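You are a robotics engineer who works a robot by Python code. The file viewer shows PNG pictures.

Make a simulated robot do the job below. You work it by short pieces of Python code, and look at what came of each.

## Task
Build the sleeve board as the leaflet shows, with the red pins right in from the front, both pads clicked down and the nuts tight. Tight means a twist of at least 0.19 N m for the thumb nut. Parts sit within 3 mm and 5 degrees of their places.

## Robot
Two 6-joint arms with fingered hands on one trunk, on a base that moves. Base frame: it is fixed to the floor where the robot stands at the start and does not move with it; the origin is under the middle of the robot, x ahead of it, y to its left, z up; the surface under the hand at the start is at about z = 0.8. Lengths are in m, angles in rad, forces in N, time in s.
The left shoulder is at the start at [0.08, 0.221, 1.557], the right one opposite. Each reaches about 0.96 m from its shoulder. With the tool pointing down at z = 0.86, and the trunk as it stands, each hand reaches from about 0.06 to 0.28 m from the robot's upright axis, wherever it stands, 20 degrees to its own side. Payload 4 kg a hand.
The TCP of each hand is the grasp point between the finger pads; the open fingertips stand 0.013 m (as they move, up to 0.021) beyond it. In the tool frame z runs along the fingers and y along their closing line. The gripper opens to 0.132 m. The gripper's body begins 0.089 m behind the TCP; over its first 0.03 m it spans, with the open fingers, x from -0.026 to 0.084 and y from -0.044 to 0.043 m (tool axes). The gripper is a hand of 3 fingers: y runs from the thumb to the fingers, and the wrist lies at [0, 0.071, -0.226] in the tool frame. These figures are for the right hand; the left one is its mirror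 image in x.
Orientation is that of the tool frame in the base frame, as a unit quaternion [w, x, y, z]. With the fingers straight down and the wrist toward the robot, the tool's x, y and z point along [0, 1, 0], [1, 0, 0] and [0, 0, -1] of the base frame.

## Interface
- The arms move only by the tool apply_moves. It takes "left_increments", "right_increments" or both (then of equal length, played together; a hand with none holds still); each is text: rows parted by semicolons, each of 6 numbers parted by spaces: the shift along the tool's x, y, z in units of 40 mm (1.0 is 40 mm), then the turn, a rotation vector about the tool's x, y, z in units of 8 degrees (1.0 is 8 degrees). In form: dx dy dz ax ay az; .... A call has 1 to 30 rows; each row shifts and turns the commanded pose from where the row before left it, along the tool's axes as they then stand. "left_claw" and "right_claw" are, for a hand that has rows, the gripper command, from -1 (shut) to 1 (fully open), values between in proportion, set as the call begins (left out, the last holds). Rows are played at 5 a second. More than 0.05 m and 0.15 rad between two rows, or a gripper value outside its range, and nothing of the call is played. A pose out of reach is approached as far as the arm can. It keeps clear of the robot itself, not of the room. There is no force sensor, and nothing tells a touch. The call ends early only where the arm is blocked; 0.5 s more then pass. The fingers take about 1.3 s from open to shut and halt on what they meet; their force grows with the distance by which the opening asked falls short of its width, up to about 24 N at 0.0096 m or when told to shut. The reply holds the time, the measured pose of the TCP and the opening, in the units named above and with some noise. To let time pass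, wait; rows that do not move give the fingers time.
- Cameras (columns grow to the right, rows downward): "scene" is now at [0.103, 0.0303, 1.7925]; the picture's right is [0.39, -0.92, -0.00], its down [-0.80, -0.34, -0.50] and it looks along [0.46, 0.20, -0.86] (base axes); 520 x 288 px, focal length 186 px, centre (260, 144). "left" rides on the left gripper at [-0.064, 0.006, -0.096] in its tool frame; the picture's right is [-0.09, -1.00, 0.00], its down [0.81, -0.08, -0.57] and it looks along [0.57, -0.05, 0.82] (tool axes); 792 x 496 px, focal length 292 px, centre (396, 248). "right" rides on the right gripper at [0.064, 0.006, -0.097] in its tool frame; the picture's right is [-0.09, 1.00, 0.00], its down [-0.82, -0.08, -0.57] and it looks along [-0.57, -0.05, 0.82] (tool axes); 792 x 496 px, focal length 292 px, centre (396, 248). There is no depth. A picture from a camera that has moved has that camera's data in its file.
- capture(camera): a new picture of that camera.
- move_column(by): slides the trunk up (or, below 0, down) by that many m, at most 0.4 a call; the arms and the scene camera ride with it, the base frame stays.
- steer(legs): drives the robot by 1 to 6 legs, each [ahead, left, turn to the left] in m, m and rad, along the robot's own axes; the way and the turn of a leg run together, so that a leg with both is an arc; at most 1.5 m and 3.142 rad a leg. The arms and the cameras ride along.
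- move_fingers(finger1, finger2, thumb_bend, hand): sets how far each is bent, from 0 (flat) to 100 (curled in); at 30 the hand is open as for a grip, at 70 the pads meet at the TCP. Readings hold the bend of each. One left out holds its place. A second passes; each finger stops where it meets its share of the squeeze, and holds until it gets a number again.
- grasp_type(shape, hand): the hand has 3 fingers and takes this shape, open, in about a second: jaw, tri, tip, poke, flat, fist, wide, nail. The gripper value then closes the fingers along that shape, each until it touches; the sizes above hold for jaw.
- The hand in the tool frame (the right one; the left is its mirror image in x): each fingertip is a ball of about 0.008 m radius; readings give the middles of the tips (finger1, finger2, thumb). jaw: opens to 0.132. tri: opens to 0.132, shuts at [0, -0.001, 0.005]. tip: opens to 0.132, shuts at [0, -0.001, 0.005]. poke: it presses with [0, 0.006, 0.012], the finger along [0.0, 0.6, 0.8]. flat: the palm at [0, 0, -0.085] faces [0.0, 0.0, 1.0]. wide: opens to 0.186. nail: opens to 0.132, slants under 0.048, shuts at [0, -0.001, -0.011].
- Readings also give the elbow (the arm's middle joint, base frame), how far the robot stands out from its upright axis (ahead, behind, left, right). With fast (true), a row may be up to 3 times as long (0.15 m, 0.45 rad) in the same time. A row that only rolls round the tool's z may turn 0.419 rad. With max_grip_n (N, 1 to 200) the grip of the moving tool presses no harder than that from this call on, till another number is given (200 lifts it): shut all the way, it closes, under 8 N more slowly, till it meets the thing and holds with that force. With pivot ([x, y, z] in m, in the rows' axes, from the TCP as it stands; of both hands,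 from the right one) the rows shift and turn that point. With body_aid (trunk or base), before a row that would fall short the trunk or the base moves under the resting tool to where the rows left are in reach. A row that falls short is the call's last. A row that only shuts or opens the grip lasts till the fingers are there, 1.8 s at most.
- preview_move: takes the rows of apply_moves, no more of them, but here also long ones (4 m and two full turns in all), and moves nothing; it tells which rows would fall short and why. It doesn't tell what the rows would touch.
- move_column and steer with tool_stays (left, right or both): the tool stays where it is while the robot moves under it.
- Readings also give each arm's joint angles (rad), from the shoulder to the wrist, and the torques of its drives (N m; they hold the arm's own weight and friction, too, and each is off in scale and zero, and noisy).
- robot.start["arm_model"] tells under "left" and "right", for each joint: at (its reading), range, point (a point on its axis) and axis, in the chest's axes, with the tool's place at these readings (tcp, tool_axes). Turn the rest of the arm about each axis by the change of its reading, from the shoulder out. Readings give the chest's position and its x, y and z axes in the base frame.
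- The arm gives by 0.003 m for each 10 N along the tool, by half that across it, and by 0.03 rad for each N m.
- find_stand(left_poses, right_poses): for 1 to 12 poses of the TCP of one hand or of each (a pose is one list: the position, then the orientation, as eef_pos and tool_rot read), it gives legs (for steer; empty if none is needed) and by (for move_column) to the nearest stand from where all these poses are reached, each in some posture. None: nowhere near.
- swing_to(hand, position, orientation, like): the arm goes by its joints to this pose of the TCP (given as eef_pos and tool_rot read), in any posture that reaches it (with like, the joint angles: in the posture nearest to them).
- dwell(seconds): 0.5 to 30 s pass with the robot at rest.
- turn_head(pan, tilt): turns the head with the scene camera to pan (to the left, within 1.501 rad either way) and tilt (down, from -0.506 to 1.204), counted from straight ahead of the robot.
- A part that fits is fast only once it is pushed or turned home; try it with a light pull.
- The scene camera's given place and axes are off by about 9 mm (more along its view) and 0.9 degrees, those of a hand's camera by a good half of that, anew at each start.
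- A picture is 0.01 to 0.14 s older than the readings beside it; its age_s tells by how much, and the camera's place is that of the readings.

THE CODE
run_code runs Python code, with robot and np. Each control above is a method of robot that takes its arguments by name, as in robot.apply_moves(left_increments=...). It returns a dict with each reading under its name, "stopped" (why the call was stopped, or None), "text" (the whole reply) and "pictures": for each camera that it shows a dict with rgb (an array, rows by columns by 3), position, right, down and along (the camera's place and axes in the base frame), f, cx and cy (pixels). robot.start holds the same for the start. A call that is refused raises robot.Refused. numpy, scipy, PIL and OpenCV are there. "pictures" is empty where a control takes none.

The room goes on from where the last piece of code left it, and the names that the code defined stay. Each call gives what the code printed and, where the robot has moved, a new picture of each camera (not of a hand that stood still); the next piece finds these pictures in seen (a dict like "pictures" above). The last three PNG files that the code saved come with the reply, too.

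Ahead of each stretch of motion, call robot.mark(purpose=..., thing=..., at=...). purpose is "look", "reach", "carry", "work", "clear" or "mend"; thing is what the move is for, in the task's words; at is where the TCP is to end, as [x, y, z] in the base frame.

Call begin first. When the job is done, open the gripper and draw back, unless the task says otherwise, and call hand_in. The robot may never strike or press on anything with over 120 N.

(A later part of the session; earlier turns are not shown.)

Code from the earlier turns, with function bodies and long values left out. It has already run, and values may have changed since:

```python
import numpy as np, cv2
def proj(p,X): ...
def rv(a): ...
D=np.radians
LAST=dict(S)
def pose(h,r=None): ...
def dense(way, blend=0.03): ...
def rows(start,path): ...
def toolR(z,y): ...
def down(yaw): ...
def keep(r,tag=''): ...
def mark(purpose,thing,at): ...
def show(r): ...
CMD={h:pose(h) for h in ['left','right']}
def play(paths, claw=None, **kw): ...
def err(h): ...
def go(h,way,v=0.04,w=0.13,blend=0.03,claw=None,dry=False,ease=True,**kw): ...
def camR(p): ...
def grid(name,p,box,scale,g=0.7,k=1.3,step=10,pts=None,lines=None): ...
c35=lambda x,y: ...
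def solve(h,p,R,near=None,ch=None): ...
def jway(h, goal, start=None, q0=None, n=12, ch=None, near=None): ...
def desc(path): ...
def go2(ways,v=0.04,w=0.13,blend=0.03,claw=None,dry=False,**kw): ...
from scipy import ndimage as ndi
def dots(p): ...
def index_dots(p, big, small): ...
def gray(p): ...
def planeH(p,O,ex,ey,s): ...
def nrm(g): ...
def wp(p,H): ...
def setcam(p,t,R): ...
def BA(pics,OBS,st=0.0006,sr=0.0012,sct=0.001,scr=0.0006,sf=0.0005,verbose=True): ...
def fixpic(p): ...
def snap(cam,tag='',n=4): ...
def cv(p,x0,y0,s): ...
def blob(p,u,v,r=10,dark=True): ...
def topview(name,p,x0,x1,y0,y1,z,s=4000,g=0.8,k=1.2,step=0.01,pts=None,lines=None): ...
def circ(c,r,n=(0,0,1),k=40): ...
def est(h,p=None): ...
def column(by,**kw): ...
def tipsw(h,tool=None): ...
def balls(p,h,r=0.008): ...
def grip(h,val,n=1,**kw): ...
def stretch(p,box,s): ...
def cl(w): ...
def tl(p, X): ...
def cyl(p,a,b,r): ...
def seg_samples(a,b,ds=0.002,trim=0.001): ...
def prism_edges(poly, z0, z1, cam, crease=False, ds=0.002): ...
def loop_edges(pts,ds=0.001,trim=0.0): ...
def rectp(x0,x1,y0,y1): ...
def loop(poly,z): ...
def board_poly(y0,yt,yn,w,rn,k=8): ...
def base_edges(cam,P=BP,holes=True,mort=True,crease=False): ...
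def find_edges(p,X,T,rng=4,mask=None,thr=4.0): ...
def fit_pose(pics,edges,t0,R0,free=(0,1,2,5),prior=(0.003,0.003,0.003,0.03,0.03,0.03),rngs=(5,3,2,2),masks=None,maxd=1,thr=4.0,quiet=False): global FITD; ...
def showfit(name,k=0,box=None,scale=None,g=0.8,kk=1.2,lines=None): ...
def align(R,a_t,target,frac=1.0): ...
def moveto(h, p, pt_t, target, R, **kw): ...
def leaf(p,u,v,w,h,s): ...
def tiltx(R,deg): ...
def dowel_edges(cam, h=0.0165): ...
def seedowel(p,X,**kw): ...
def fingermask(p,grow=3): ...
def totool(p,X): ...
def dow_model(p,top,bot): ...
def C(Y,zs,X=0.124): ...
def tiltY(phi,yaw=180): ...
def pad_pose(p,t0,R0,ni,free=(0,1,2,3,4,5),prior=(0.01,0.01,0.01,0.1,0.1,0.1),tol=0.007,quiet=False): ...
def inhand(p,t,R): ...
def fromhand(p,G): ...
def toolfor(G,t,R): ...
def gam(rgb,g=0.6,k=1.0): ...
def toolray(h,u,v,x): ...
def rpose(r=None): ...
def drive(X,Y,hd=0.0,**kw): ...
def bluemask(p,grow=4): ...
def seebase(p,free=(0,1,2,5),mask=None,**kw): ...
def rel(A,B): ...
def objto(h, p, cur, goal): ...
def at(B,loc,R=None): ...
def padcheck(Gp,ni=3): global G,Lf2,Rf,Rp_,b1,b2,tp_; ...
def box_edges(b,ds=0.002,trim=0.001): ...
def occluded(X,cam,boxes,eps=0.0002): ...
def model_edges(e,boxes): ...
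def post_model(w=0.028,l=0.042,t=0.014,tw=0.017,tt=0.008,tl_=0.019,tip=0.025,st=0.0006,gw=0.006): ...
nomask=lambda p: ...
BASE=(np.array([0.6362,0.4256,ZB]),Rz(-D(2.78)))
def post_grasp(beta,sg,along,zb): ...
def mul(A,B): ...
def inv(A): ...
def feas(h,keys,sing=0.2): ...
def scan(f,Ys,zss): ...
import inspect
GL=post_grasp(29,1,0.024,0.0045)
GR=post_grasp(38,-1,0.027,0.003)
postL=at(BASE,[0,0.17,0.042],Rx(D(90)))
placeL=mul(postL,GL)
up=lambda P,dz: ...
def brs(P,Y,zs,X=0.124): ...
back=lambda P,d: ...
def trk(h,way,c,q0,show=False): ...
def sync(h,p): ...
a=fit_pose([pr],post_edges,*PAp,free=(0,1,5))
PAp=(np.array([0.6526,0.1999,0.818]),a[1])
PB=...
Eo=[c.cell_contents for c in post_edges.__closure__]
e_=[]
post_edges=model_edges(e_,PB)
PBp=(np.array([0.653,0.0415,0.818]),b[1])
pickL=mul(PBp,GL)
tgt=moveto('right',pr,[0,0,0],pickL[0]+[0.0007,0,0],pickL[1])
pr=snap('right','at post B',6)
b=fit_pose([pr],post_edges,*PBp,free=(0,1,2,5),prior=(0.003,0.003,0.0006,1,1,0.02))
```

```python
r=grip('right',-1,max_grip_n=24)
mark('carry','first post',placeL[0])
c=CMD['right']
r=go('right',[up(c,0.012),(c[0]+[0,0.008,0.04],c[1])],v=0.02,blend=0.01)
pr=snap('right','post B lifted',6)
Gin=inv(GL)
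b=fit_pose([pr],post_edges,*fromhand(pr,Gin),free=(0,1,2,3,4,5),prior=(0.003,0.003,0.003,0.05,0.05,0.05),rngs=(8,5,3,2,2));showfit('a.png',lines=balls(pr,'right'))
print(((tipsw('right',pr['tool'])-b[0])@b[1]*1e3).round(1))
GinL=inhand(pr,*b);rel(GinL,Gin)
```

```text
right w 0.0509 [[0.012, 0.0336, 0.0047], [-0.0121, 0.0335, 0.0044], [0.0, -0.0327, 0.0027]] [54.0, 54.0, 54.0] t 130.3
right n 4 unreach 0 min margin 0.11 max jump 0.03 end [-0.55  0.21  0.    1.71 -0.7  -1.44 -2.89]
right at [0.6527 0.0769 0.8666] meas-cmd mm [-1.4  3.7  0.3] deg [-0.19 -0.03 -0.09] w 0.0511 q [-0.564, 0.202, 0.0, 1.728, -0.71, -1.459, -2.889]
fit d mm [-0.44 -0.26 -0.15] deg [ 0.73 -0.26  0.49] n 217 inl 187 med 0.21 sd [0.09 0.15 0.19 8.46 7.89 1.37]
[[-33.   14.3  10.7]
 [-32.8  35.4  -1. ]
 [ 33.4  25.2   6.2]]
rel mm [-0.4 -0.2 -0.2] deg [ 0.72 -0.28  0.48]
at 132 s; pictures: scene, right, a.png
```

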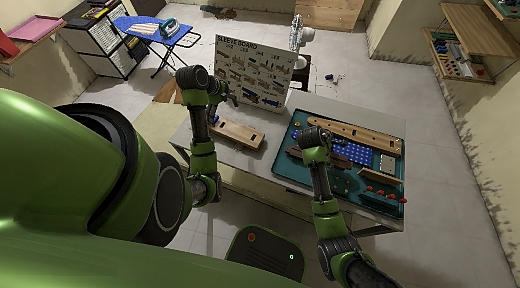

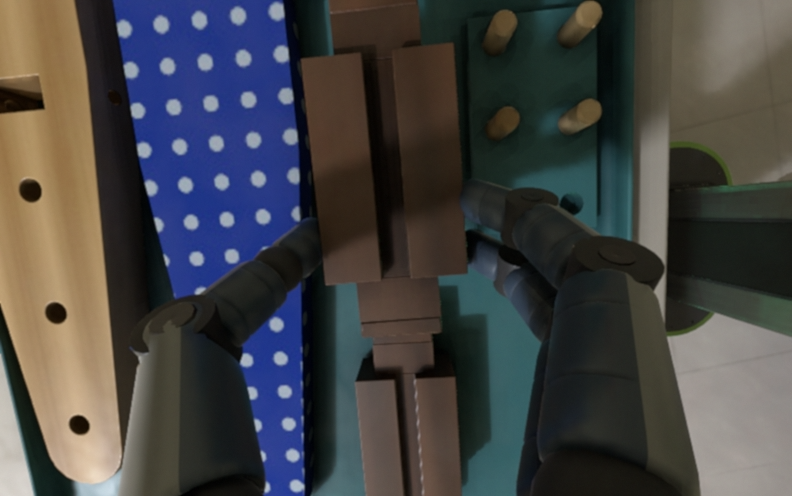

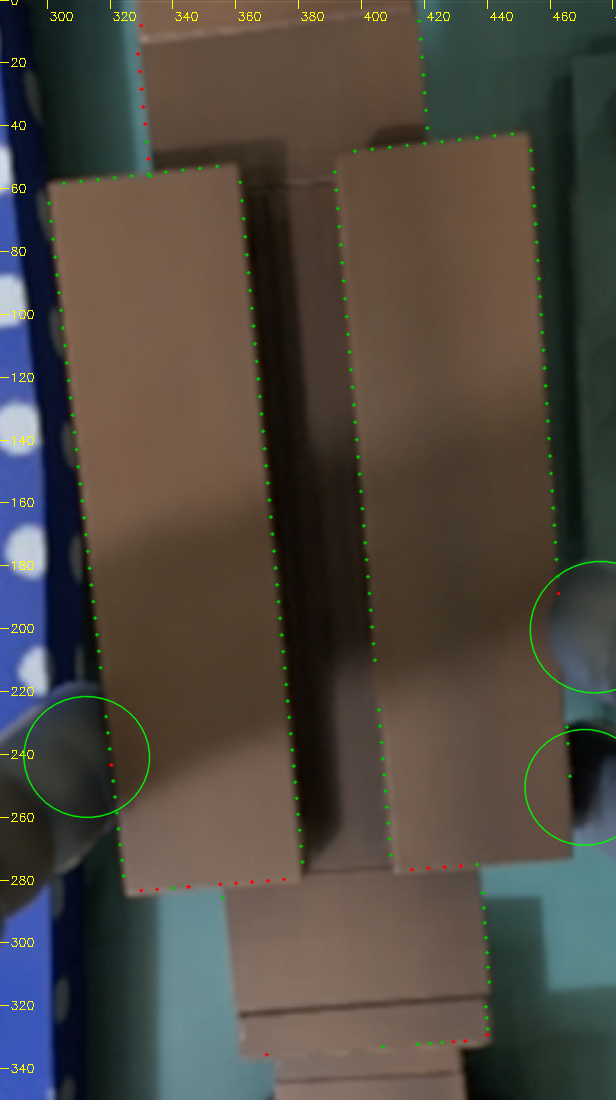

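```python
hov=toolfor(GinL,*up(postL,0.037))
wayR=[(np.array([0.650,0.20,0.925]),tiltY(-5)),(np.array([0.647,0.40,0.965]),tiltY(35)),(hov[0]+[0,-0.03,0.012],hov[1]),hov]
wayL=[(np.array([0.625,0.715,0.92]),down(168))]
pa=go2({'right':wayR,'left':wayL},dry=True)
corn=np.array([[x,y,z] for b_ in PB for x in (b_[0][0],b_[1][0]) for y in (b_[0][1],b_[1][1]) for z in (b_[0][2],b_[1][2])])
for P in pa['right']:
    t,R=mul(P,GinL);W=t+corn@R.T;k=W[:,2].argmin();print(W[k].round(3),end=' ')
r=go2({'right':wayR,'left':wayL})
pr=snap('right','post B over mortise',6);pl=snap('left','watch post B',6)
```

```text
right n 16 unreach 0 min margin 0.13 max jump 0.15 end [-0.89  0.57  0.    1.14 -0.21 -0.55 -1.69]
left n 16 unreach 0 min margin 0.22 max jump 0.03 end [ 0.77  0.38  0.    1.71  0.56 -1.63  2.34]
[0.627 0.019 0.846] [0.626 0.049 0.852] [0.624 0.087 0.861] [0.635 0.101 0.867] [0.634 0.143 0.87 ] [0.633 0.185 0.868] [0.632 0.229 0.867] [0.632 0.274 0.868] [0.631 0.319 0.869] [0.631 0.366 0.871] [0.63  0.414 0.87 ] [0.63  0.461 0.867] [0.629 0.509 0.865] [0.629 0.556 0.863] [0.628 0.59  0.857] [0.628 0.604 0.852] right n 16 unreach 0 min margin 0.13 max jump 0.15 end [-0.89  0.57  0.    1.14 -0.21 -0.55 -1.69]
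left n 16 unreach 0 min margin 0.22 max jump 0.03 end [ 0.77  0.38  0.    1.71  0.56 -1.63  2.34]
right at [0.6444 0.5915 0.9469] meas-cmd mm [-0.3  4.8  1.4] deg [-0.03  0.12  0.14] w 0.0507 q [-0.894, 0.574, 0.0, 1.152, -0.211, -0.564, -1.691]
left at [0.6235 0.7182 0.9185] meas-cmd mm [-1.5  3.2 -1.5] deg [-0.14 -0.22 -0.18] w 0.1194 q [0.78, 0.384, 0.0, 1.716, 0.571, -1.648, 2.337]
at 135 s; pictures: scene, right, left
```

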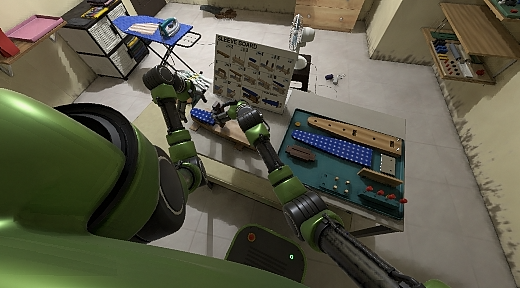

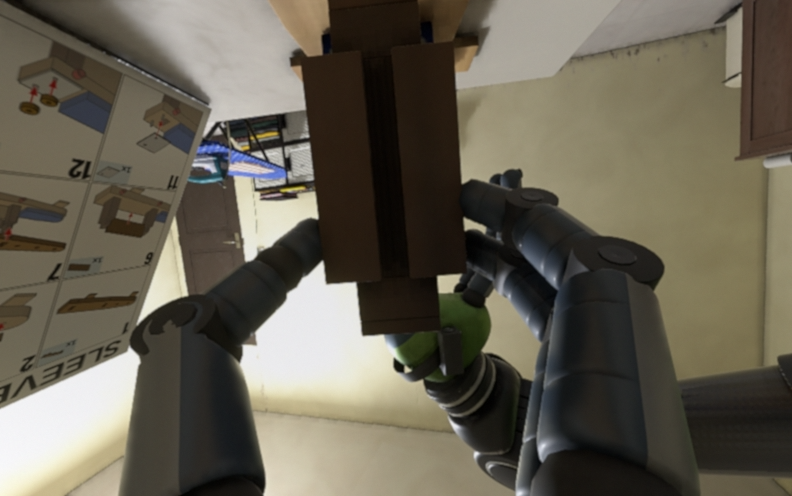

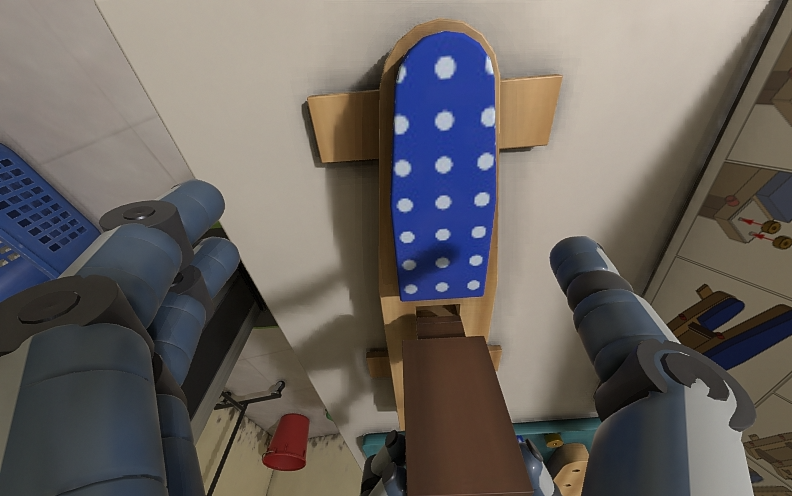

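```python
def polymask(p,P,boxes,grow=2):
    m=np.zeros(p['rgb'].shape[:2],np.uint8)
    for b_ in boxes:
        cs=np.array([[x,y,z] for x in (b_[0][0],b_[1][0]) for y in (b_[0][1],b_[1][1]) for z in (b_[0][2],b_[1][2])])
        W=P[0]+cs@P[1].T
        if ((W-p['position'])@p['along']).min()<0.005: continue
        cv2.fillConvexPoly(m,cv2.convexHull(proj(p,W).round().astype(np.int32)),1)
    return ndi.binary_dilation(m>0,iterations=grow) if grow else m>0
b=fit_pose([pr],post_edges,*fromhand(pr,GinL),free=(0,1,2,3,4,5),prior=(0.003,0.003,0.003,0.03,0.03,0.03),rngs=(5,3,2,2),thr=2.5);showfit('a.png',g=0.55)
rel(inhand(pr,*b),GinL)
bl=seebase(pl,holes=False,mask=polymask(pl,b,PB));rel(bl,BASE)
pL=fit_pose([pl],post_edges,*b,free=(0,1),rngs=(4,3,2,2),thr=2.5)
ln=[proj(pl,at(bl,[0,0.17,0])[0]+np.array(loop(rectp(-0.0176,0.0176,-0.0086,0.0086),0))@bl[1].T)]
showfit('b.png',box=(380,280,560,496),g=0.55,lines=ln)
rel(b,at(BASE,[0,0.17,0]));rel(pL,at(bl,[0,0.17,0]));rel(b,postL)
```

```text
fit d mm [0.24 1.08 0.37] deg [-0.72  0.06 -0.27] n 235 inl 209 med 0.21 sd [0.11 0.21 0.16 6.33 1.62 9.82]
rel mm [ 0.2  0.4 -1.1] deg [-0.72 -0.27 -0.02]
fit d mm [-1.39  0.25 -1.3 ] deg [ 0.    0.   -0.05] n 457 inl 367 med 0.28 sd [0.16 0.19 0.2  0.75]
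rel mm [-1.4  0.2 -1.3] deg [ 0.    0.   -0.05]
fit d mm [-2.22  0.43  0.  ] deg [0. 0. 0.] n 131 inl 90 med 0.34 sd [0.15 0.2 ]
rel mm [-0.3  5.8 80.8] deg [89.15 -0.03 -0.22]
rel mm [-1.3  5.9 82.1] deg [89.15  0.01 -0.18]
rel mm [-0.3 38.8 -5.8] deg [-0.85 -0.16 -0.12]
at 135 s; pictures: a.png, b.png
```

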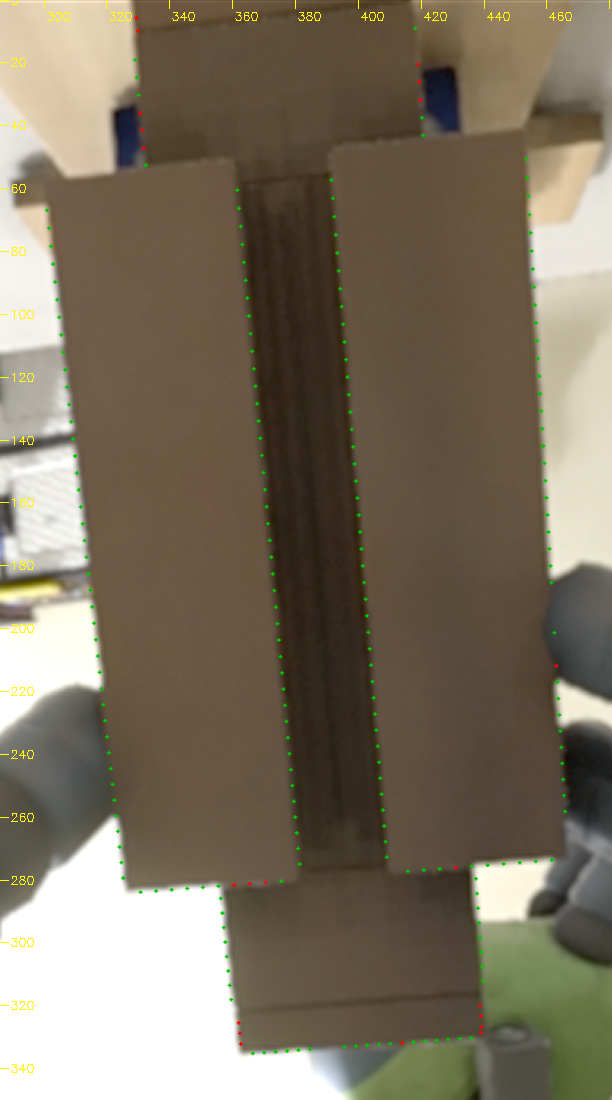

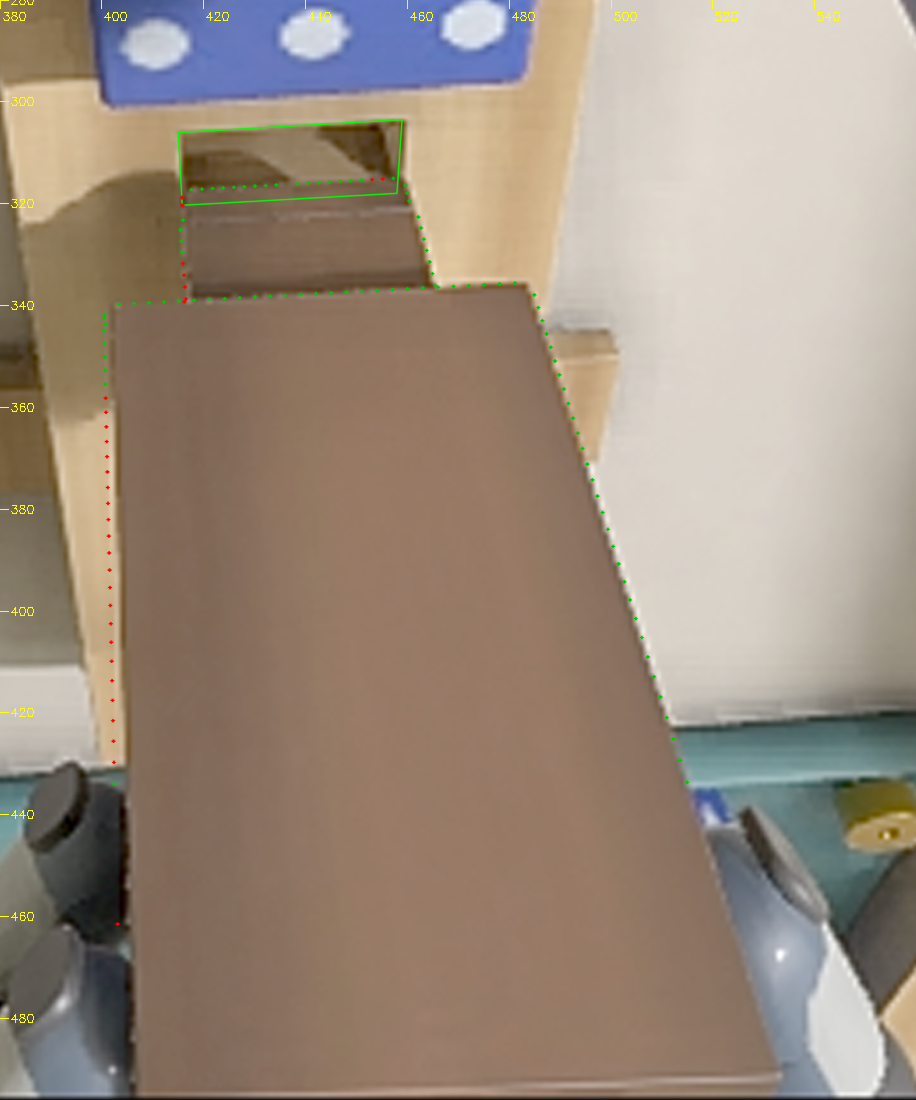

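```python
for fr in [(0,1,2),(0,1,2,3,4,5)]:
    pL=fit_pose([pl],post_edges,*b,free=fr,rngs=(4,3,2,2),thr=2.5,prior=(0.003,0.003,0.003,0.02,0.02,0.02))
    rel(pL,at(bl,[0,0.17,0]));rel(at(pL,[0,-0.067,0]),at(bl,[0,0.17,0]))
showfit('b.png',box=(380,280,560,496),g=0.55,lines=ln)
rel(at(b,[0,-0.067,0]),at(BASE,[0,0.17,0]))
```

```text
fit d mm [-1.62 -2.38 -2.21] deg [0. 0. 0.] n 139 inl 126 med 0.21 sd [0.1  0.42 0.31]
rel mm [-0.6  3.1 79.9] deg [89.15  0.01 -0.18]
rel mm [-0.7  2.2 12.9] deg [89.15  0.01 -0.18]
fit d mm [-1.64 -2.57 -2.21] deg [ 0.45  0.37 -0.44] n 140 inl 124 med 0.12 sd [ 0.15  0.56  0.31  7.19  3.69 12.85]
rel mm [-0.6  3.  79.9] deg [89.58 -0.03 -0.83]
rel mm [-1.2  2.5 12.9] deg [89.58 -0.03 -0.83]
rel mm [-0.5  4.8 13.8] deg [89.15 -0.03 -0.22]
at 135 s; pictures: b.png
```

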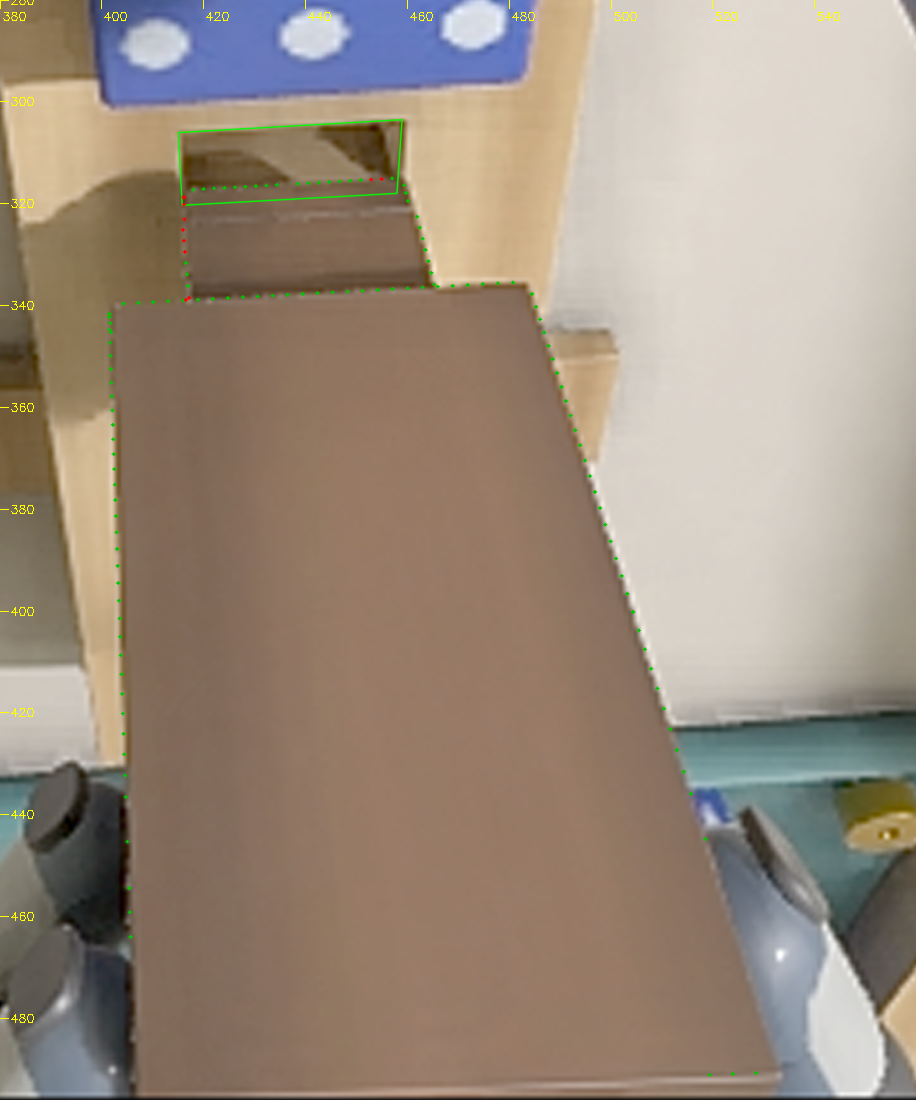

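```python
cur=(b[0]+BASE[1]@[-0.0003,-0.0007,0],rv(np.array([D(0.2),0,D(-0.2)]))@b[1])
tgt=objto('right',pr,cur,up(postL,0.027))
r=go('right',[(tgt[0]+[0,0,0.005],tgt[1]),tgt],v=0.006,blend=0.003)
def seepost(u=0.17,G=None,fr=(0,1,2,3,4,5)):
    global pr,pl,b,bl,pL
    pr=snap('right','post',6);pl=snap('left','post',6)
    b=fit_pose([pr],post_edges,*fromhand(pr,G),free=fr,prior=(0.003,0.003,0.003,0.02,0.02,0.02),rngs=(5,3,2,2),thr=2.5,quiet=True);rel(inhand(pr,*b),G)
    bl=seebase(pl,holes=False,mask=polymask(pl,b,PB));rel(bl,BASE)
    pL=fit_pose([pl],post_edges,*b,free=(0,1,2),rngs=(4,3,2,2),thr=2.5)
    print('kin tip',end=' ');rel(at(b,[0,-0.067,0]),at(BASE,[0,u,0]));print('left tip',end=' ');rel(at(pL,[0,-0.067,0]),at(bl,[0,u,0]))
GinL=inhand(pr,*b)
seepost(G=GinL)
grid('b.png',pl,(395,290,495,350),13,g=0.55,k=1.2)
```

```text
right n 4 unreach 0 min margin 0.99 max jump 0.03 end [-0.87  0.56  0.    1.13 -0.19 -0.5  -1.71]
right at [0.6446 0.5867 0.9339] meas-cmd mm [-0.5  5.4  0.4] deg [-0.33  0.09 -0.31] w 0.0507 q [-0.887, 0.559, 0.0, 1.136, -0.209, -0.522, -1.689]
rel mm [-0.  0.  0.] deg [-0.05 -0.11 -0.04]
fit d mm [-1.46  0.05 -1.46] deg [ 0.    0.   -0.09] n 437 inl 345 med 0.24 sd [0.15 0.16 0.18 0.71]
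rel mm [-1.5 -0.  -1.5] deg [ 0.    0.   -0.09]
fit d mm [-0.79 -1.13 -0.21] deg [0. 0. 0.] n 178 inl 138 med 0.34 sd [0.17 0.37 0.17]
kin tip rel mm [0.2 0.6 1.3] deg [89.53 -0.25 -0.12]
left tip rel mm [ 0.6 -0.6  2.5] deg [89.53 -0.18 -0.04]
at 136 s; pictures: scene, right, b.png
```

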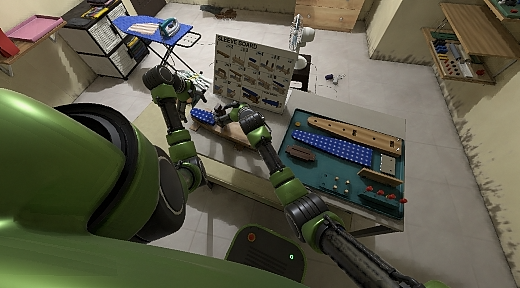

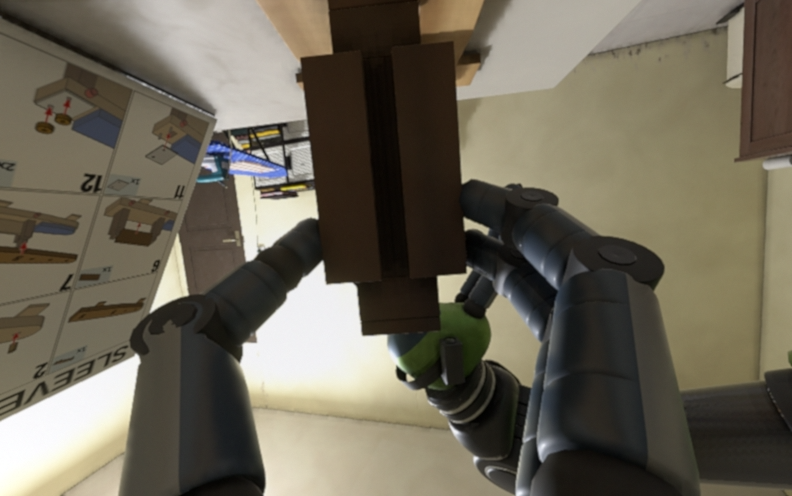

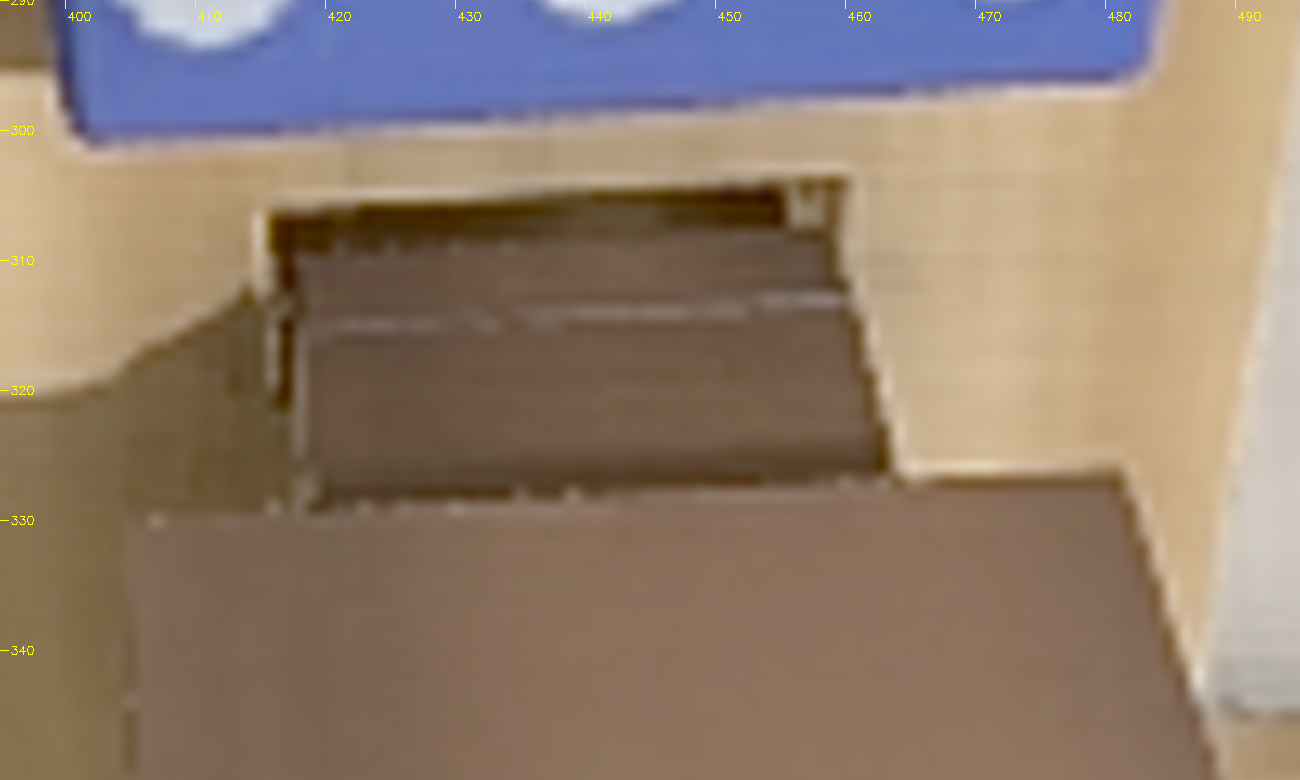

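```python
c=CMD['right']
r=go('right',[(c[0]+[-0.0003,0,-0.006],c[1])],v=0.004)
seepost(G=GinL)
grid('b.png',pl,(395,290,495,350),13,g=0.55,k=1.2)
```

```text
right n 2 unreach 0 min margin 0.99 max jump 0.03 end [-0.87  0.56  0.    1.11 -0.19 -0.49 -1.7 ]
right at [0.6455 0.5855 0.934 ] meas-cmd mm [0.7 4.2 6.5] deg [ 0.02 -0.24 -0.18] w 0.0508 q [-0.887, 0.559, 0.0, 1.126, -0.215, -0.506, -1.681]
rel mm [0.  0.5 0.3] deg [-0.59  0.01 -0.12]
fit d mm [-0.29  0.   -1.06] deg [ 0.    0.   -0.08] n 426 inl 338 med 0.23 sd [0.15 0.15 0.18 0.73]
rel mm [-0.3 -0.  -1.1] deg [ 0.    0.   -0.08]
fit d mm [-0.06 -0.02 -0.41] deg [0. 0. 0.] n 179 inl 144 med 0.34 sd [0.16 0.36 0.17]
kin tip rel mm [ 1.  -0.7  1.7] deg [89.46 -0.27  0.03]
left tip rel mm [ 1.  -0.7  2.4] deg [89.46 -0.2   0.09]
at 137 s; pictures: scene, b.png
```

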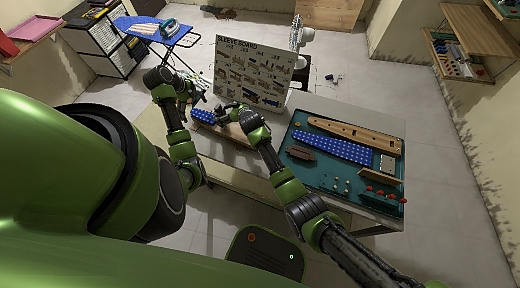

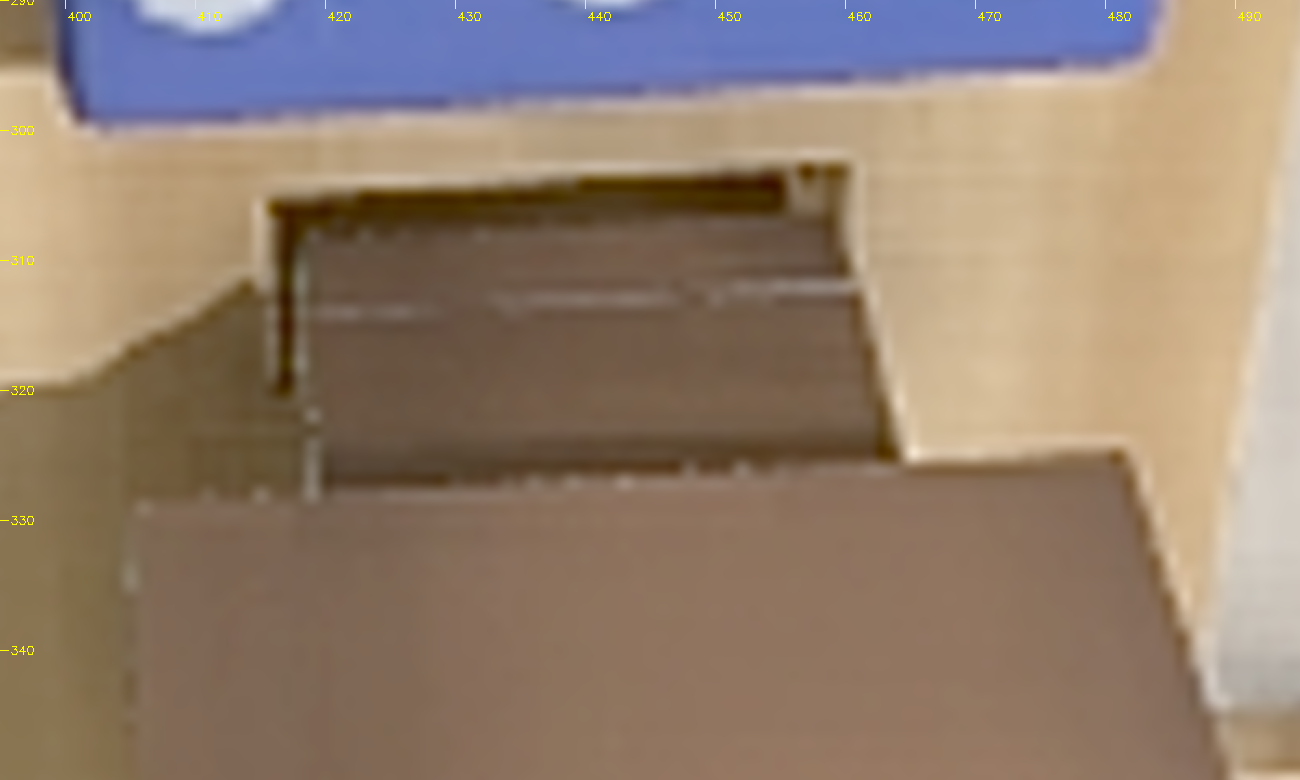

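```python
c=CMD['right'];d=BASE[1]@[-0.0005,0.0022,0]
r=go('right',[(c[0]+[0,0,0.0075],c[1]),(c[0]+d+[0,0,0.0075],c[1]),(c[0]+d+[0,0,0.001],c[1])],v=0.004,blend=0.001,ease=False)
seepost(G=GinL)
grid('b.png',pl,(395,290,495,350),13,g=0.55,k=1.2)
```

```text
right n 4 unreach 0 min margin 0.99 max jump 0.02 end [-0.88  0.56  0.    1.1  -0.2  -0.49 -1.69]
right at [0.6451 0.5873 0.9266] meas-cmd mm [ 0.7  3.8 -1.9] deg [-0.29 -0.08 -0.22] w 0.0508 q [-0.89, 0.559, 0.0, 1.117, -0.223, -0.504, -1.674]
rel mm [ 0.1  0.1 -0.2] deg [ 0.26 -0.04 -0.03]
fit d mm [-0.17  1.03 -2.08] deg [ 0.    0.   -0.13] n 371 inl 304 med 0.22 sd [0.15 0.18 0.22 0.69]
rel mm [-0.2  1.  -2.1] deg [ 0.    0.   -0.13]
fit d mm [-0.95  0.15  0.49] deg [0. 0. 0.] n 173 inl 128 med 0.44 sd [0.15 0.62 0.26]
kin tip rel mm [ 0.7  1.8 -6. ] deg [89.83 -0.26 -0.03]
left tip rel mm [-0.4  0.9 -3.5] deg [89.83 -0.16  0.07]
at 138 s; pictures: scene, right, b.png
```

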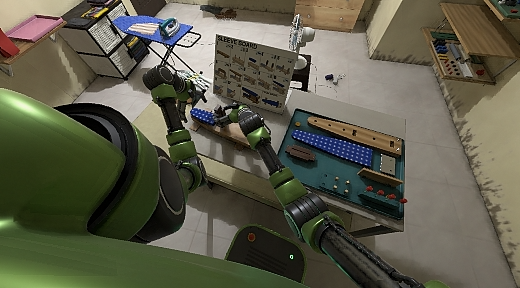

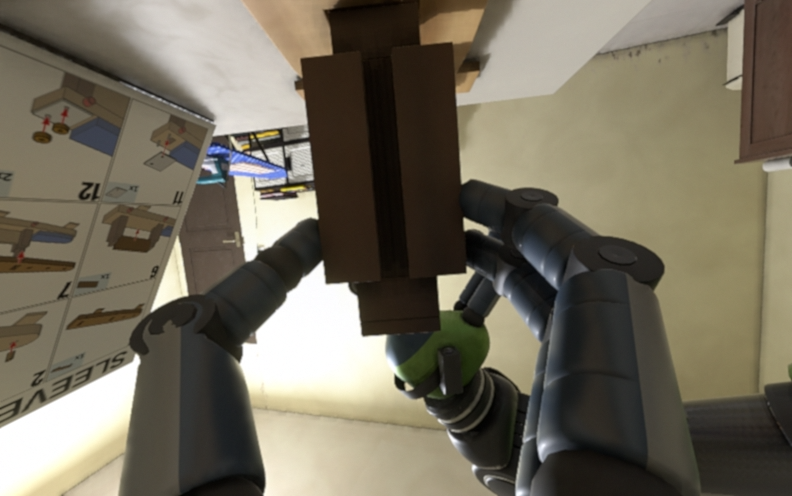

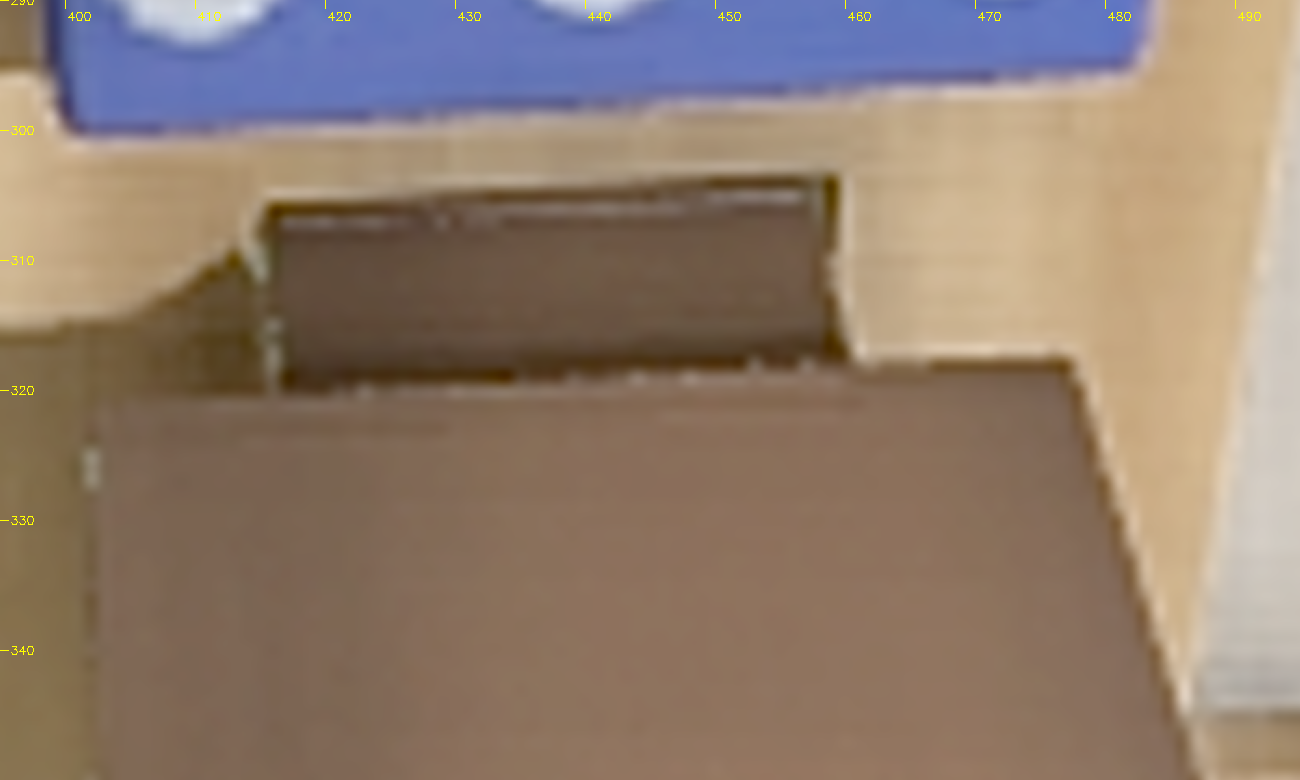

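```python
c=CMD['right']
r=go('right',[(c[0]+[0,0,-0.007],c[1])],v=0.004,ease=False)
dz=pose('right')[0][2]-CMD['right'][0][2];print(dz)
if dz<0.003:
    c=CMD['right']
    r=go('right',[(np.r_[c[0][:2],0.9045],c[1])],v=0.006,ease=False)
seepost(G=GinL)
grid('b.png',pl,(385,270,495,340),12,g=0.55,k=1.2)
grid('a.png',pr,(270,0,490,120),6,g=0.5,k=1.2)
```

```text
right n 2 unreach 0 min margin 0.99 max jump 0.03 end [-0.88  0.56  0.    1.09 -0.21 -0.47 -1.69]
right at [0.645  0.5861 0.9213] meas-cmd mm [ 0.6  2.6 -0.2] deg [-0.29 -0.08 -0.22] w 0.0508 q [-0.888, 0.557, 0.0, 1.103, -0.23, -0.487, -1.665]
-0.00023483669937229834
right n 3 unreach 0 min margin 0.99 max jump 0.03 end [-0.88  0.57  0.    1.03 -0.23 -0.42 -1.66]
right at [0.6443 0.5877 0.9085] meas-cmd mm [-0.1  4.2  4. ] deg [-0.01 -0.19 -0.25] w 0.051 q [-0.888, 0.562, 0.0, 1.051, -0.25, -0.438, -1.642]
rel mm [ 0.4  0.4 -0.2] deg [ 0.38  0.06 -0.26]
fit d mm [-0.3   0.4  -1.94] deg [0. 0. 0.] n 347 inl 274 med 0.21 sd [0.18 0.16 0.22 0.75]
rel mm [-0.3  0.4 -1.9] deg [0. 0. 0.]
fit d mm [-0.44 -2.23 -0.91] deg [0. 0. 0.] n 229 inl 153 med 0.53 sd [0.12 0.53 0.22]
kin tip rel mm [  0.2   3.  -23.7] deg [90.3  -0.09 -0.08]
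left tip rel mm [  0.2   0.3 -22.7] deg [90.3  -0.09 -0.08]
at 140 s; pictures: scene, right, b.png, a.png
```

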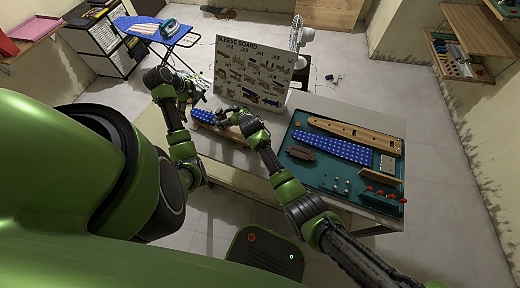

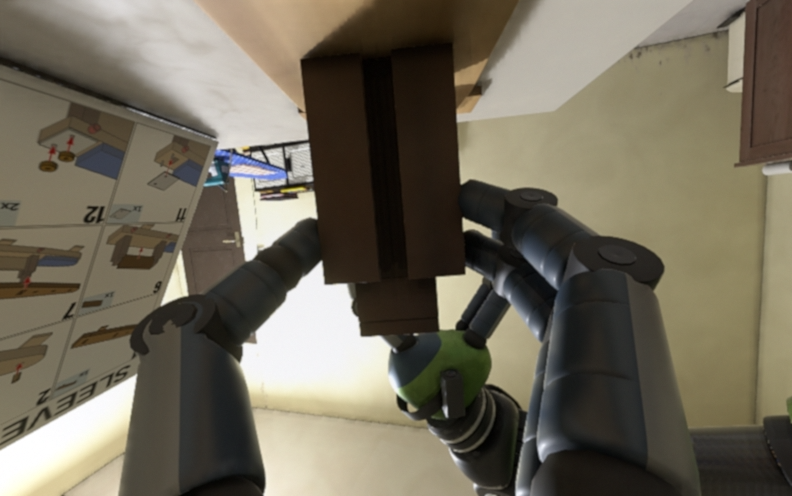

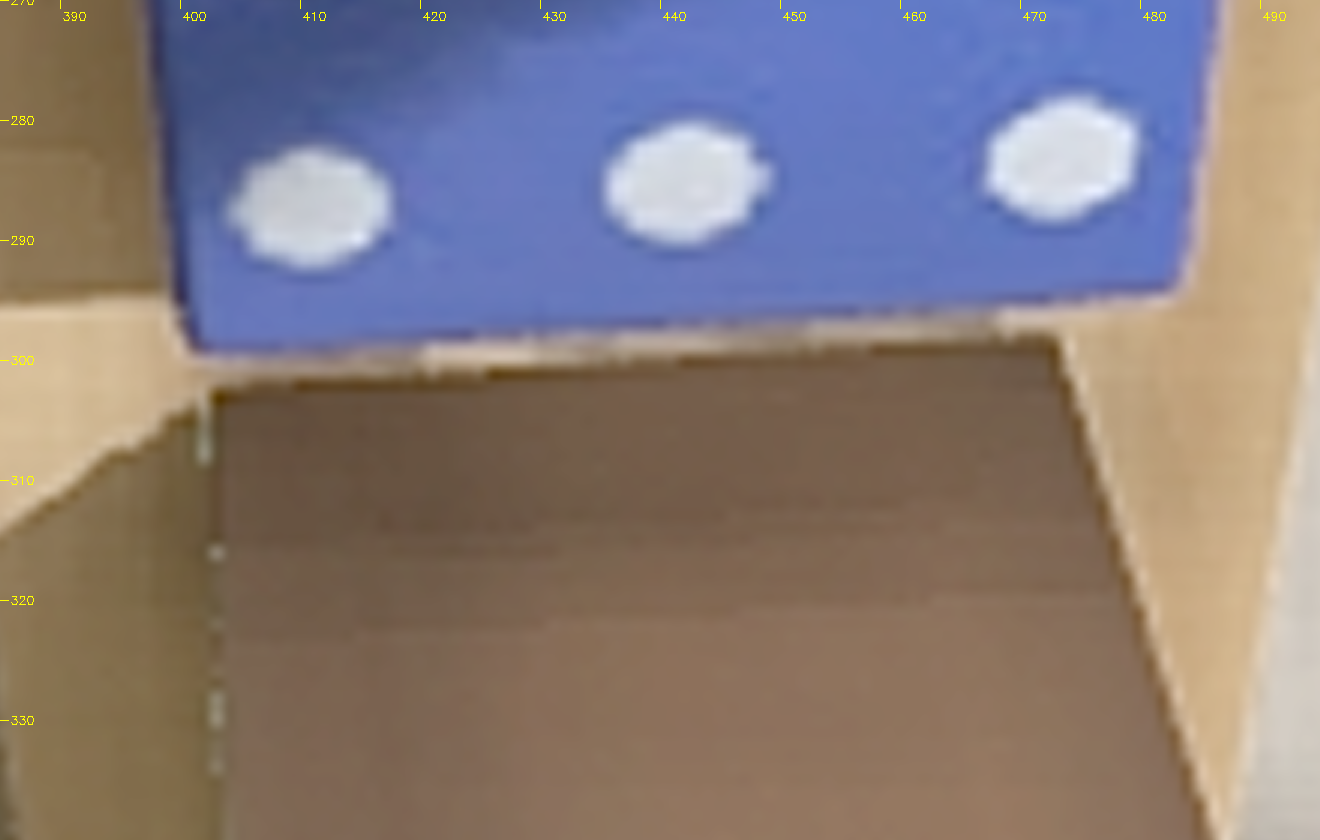

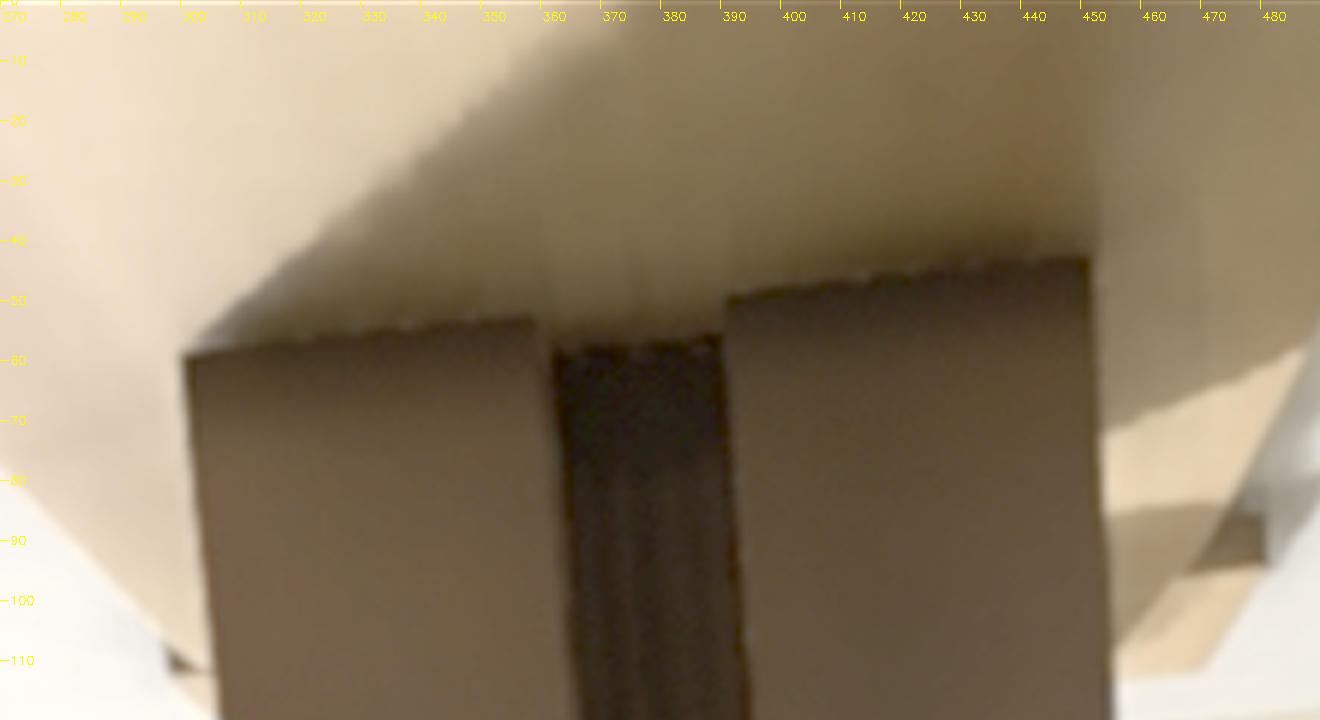

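```python
mark('clear','first post',back(CMD['right'],0.05)[0])
c=CMD['right']
r=play({'right':[up(c,0.002),up(c,0.003)]},{'right':cl(0.068)})
c=CMD['right']
pickR=mul(PAp,GR)
mark('reach','second post',pickR[0])
way=[back(c,0.045),(np.array([0.648,0.42,0.955]),tiltY(54)),(back(pickR,0.075)[0]+[0,0.02,0.012],tiltY(40)),back(pickR,0.035)]
r=go('right',way)
pr=snap('right','pre post A',6);pl=snap('left','post B placed',6)
a=fit_pose([pr],post_edges,*PAp,free=(0,1,5),prior=(0.003,0.003,0.0006,1,1,0.02),thr=2.5);showfit('a.png',lines=balls(pr,'right'));print(a[0],LAST['right_fingertips'])
```

```text
right n 14 unreach 0 min margin 0.18 max jump 0.15 end [-0.16  0.04  0.    1.82  0.46 -1.05 -2.82]
right at [0.6534 0.1535 0.853 ] meas-cmd mm [-0.1  5.2  0.5] deg [-0.22 -0.   -0.25] w 0.0675 q [-0.176, 0.038, 0.0, 1.833, 0.438, -1.049, -2.794]
fit d mm [-0.36 -0.24  0.  ] deg [ 0.    0.   -0.09] n 269 inl 180 med 0.45 sd [0.07 0.18 1.85]
[0.6522 0.1997 0.818 ] [[0.0118, 0.0417, 0.0047], [-0.0114, 0.0418, 0.0053], [-0.0001, -0.0426, 0.0043]]
at 144 s; pictures: scene, right, a.png
```

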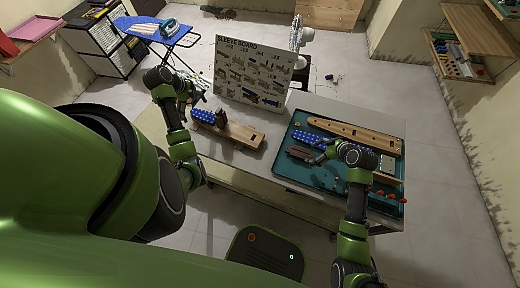

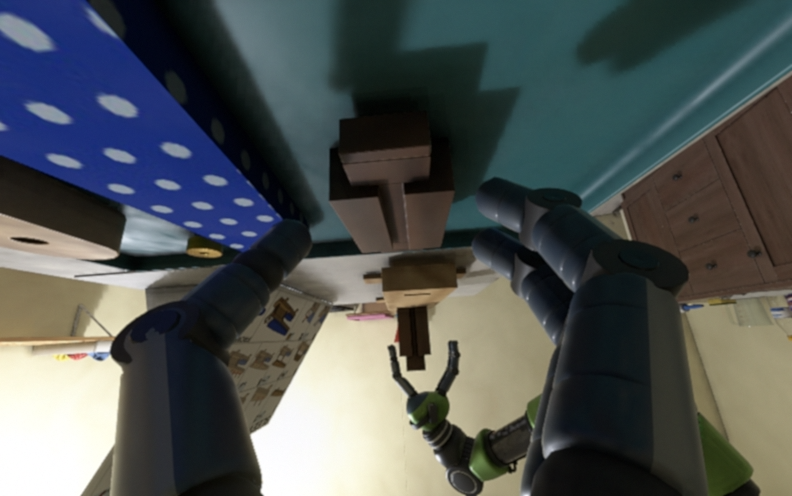

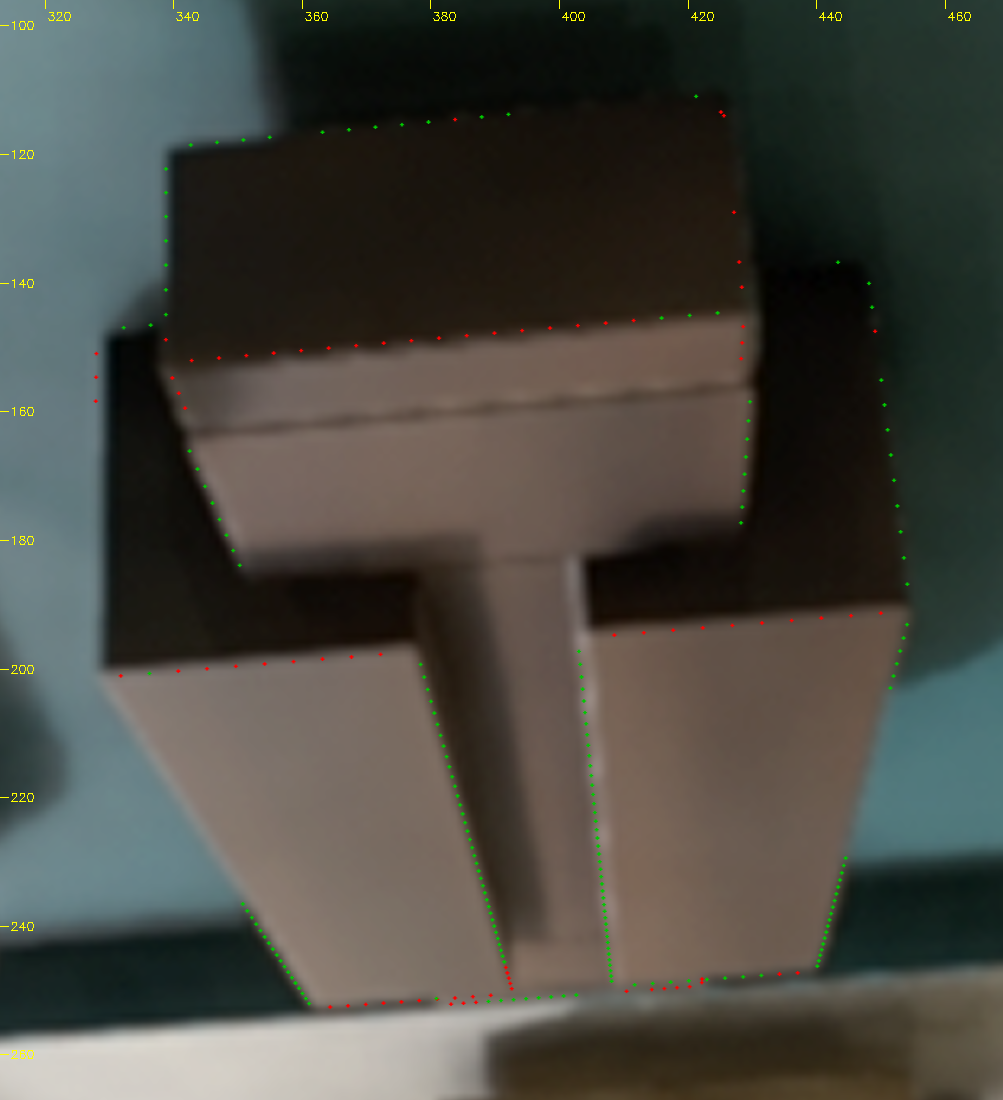

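```python
PAp=(np.array([0.6523,0.1998,0.818]),a[1]);pickR=mul(PAp,GR)
tgt=moveto('right',pr,[0,0,0],pickR[0],pickR[1])
r=go('right',[tgt],v=0.02)
pr=snap('right','at post A',6)
a=fit_pose([pr],post_edges,*PAp,free=(0,1,2,5),prior=(0.003,0.003,0.0006,1,1,0.02),thr=2.5);showfit('a.png',lines=balls(pr,'right'))
print(((tipsw('right',pr['tool'])-a[0])@a[1]*1e3).round(1))
```

```text
right n 2 unreach 0 min margin 0.18 max jump 0.06 end [-0.2   0.04  0.    1.73  0.45 -0.95 -2.82]
right at [0.6523 0.1679 0.8266] meas-cmd mm [-0.6  3.3  2.2] deg [-0.39  0.   -0.41] w 0.0675 q [-0.213, 0.035, 0.0, 1.758, 0.428, -0.962, -2.796]
fit d mm [-0.77 -0.2   0.55] deg [0.   0.   0.24] n 261 inl 184 med 0.34 sd [0.07 0.22 0.12 2.19]
[[-41.5 -38.1  -3.3]
 [-41.5 -19.4  10.4]
 [ 42.8 -29.3   4.3]]
at 145 s; pictures: scene, right, a.png
```

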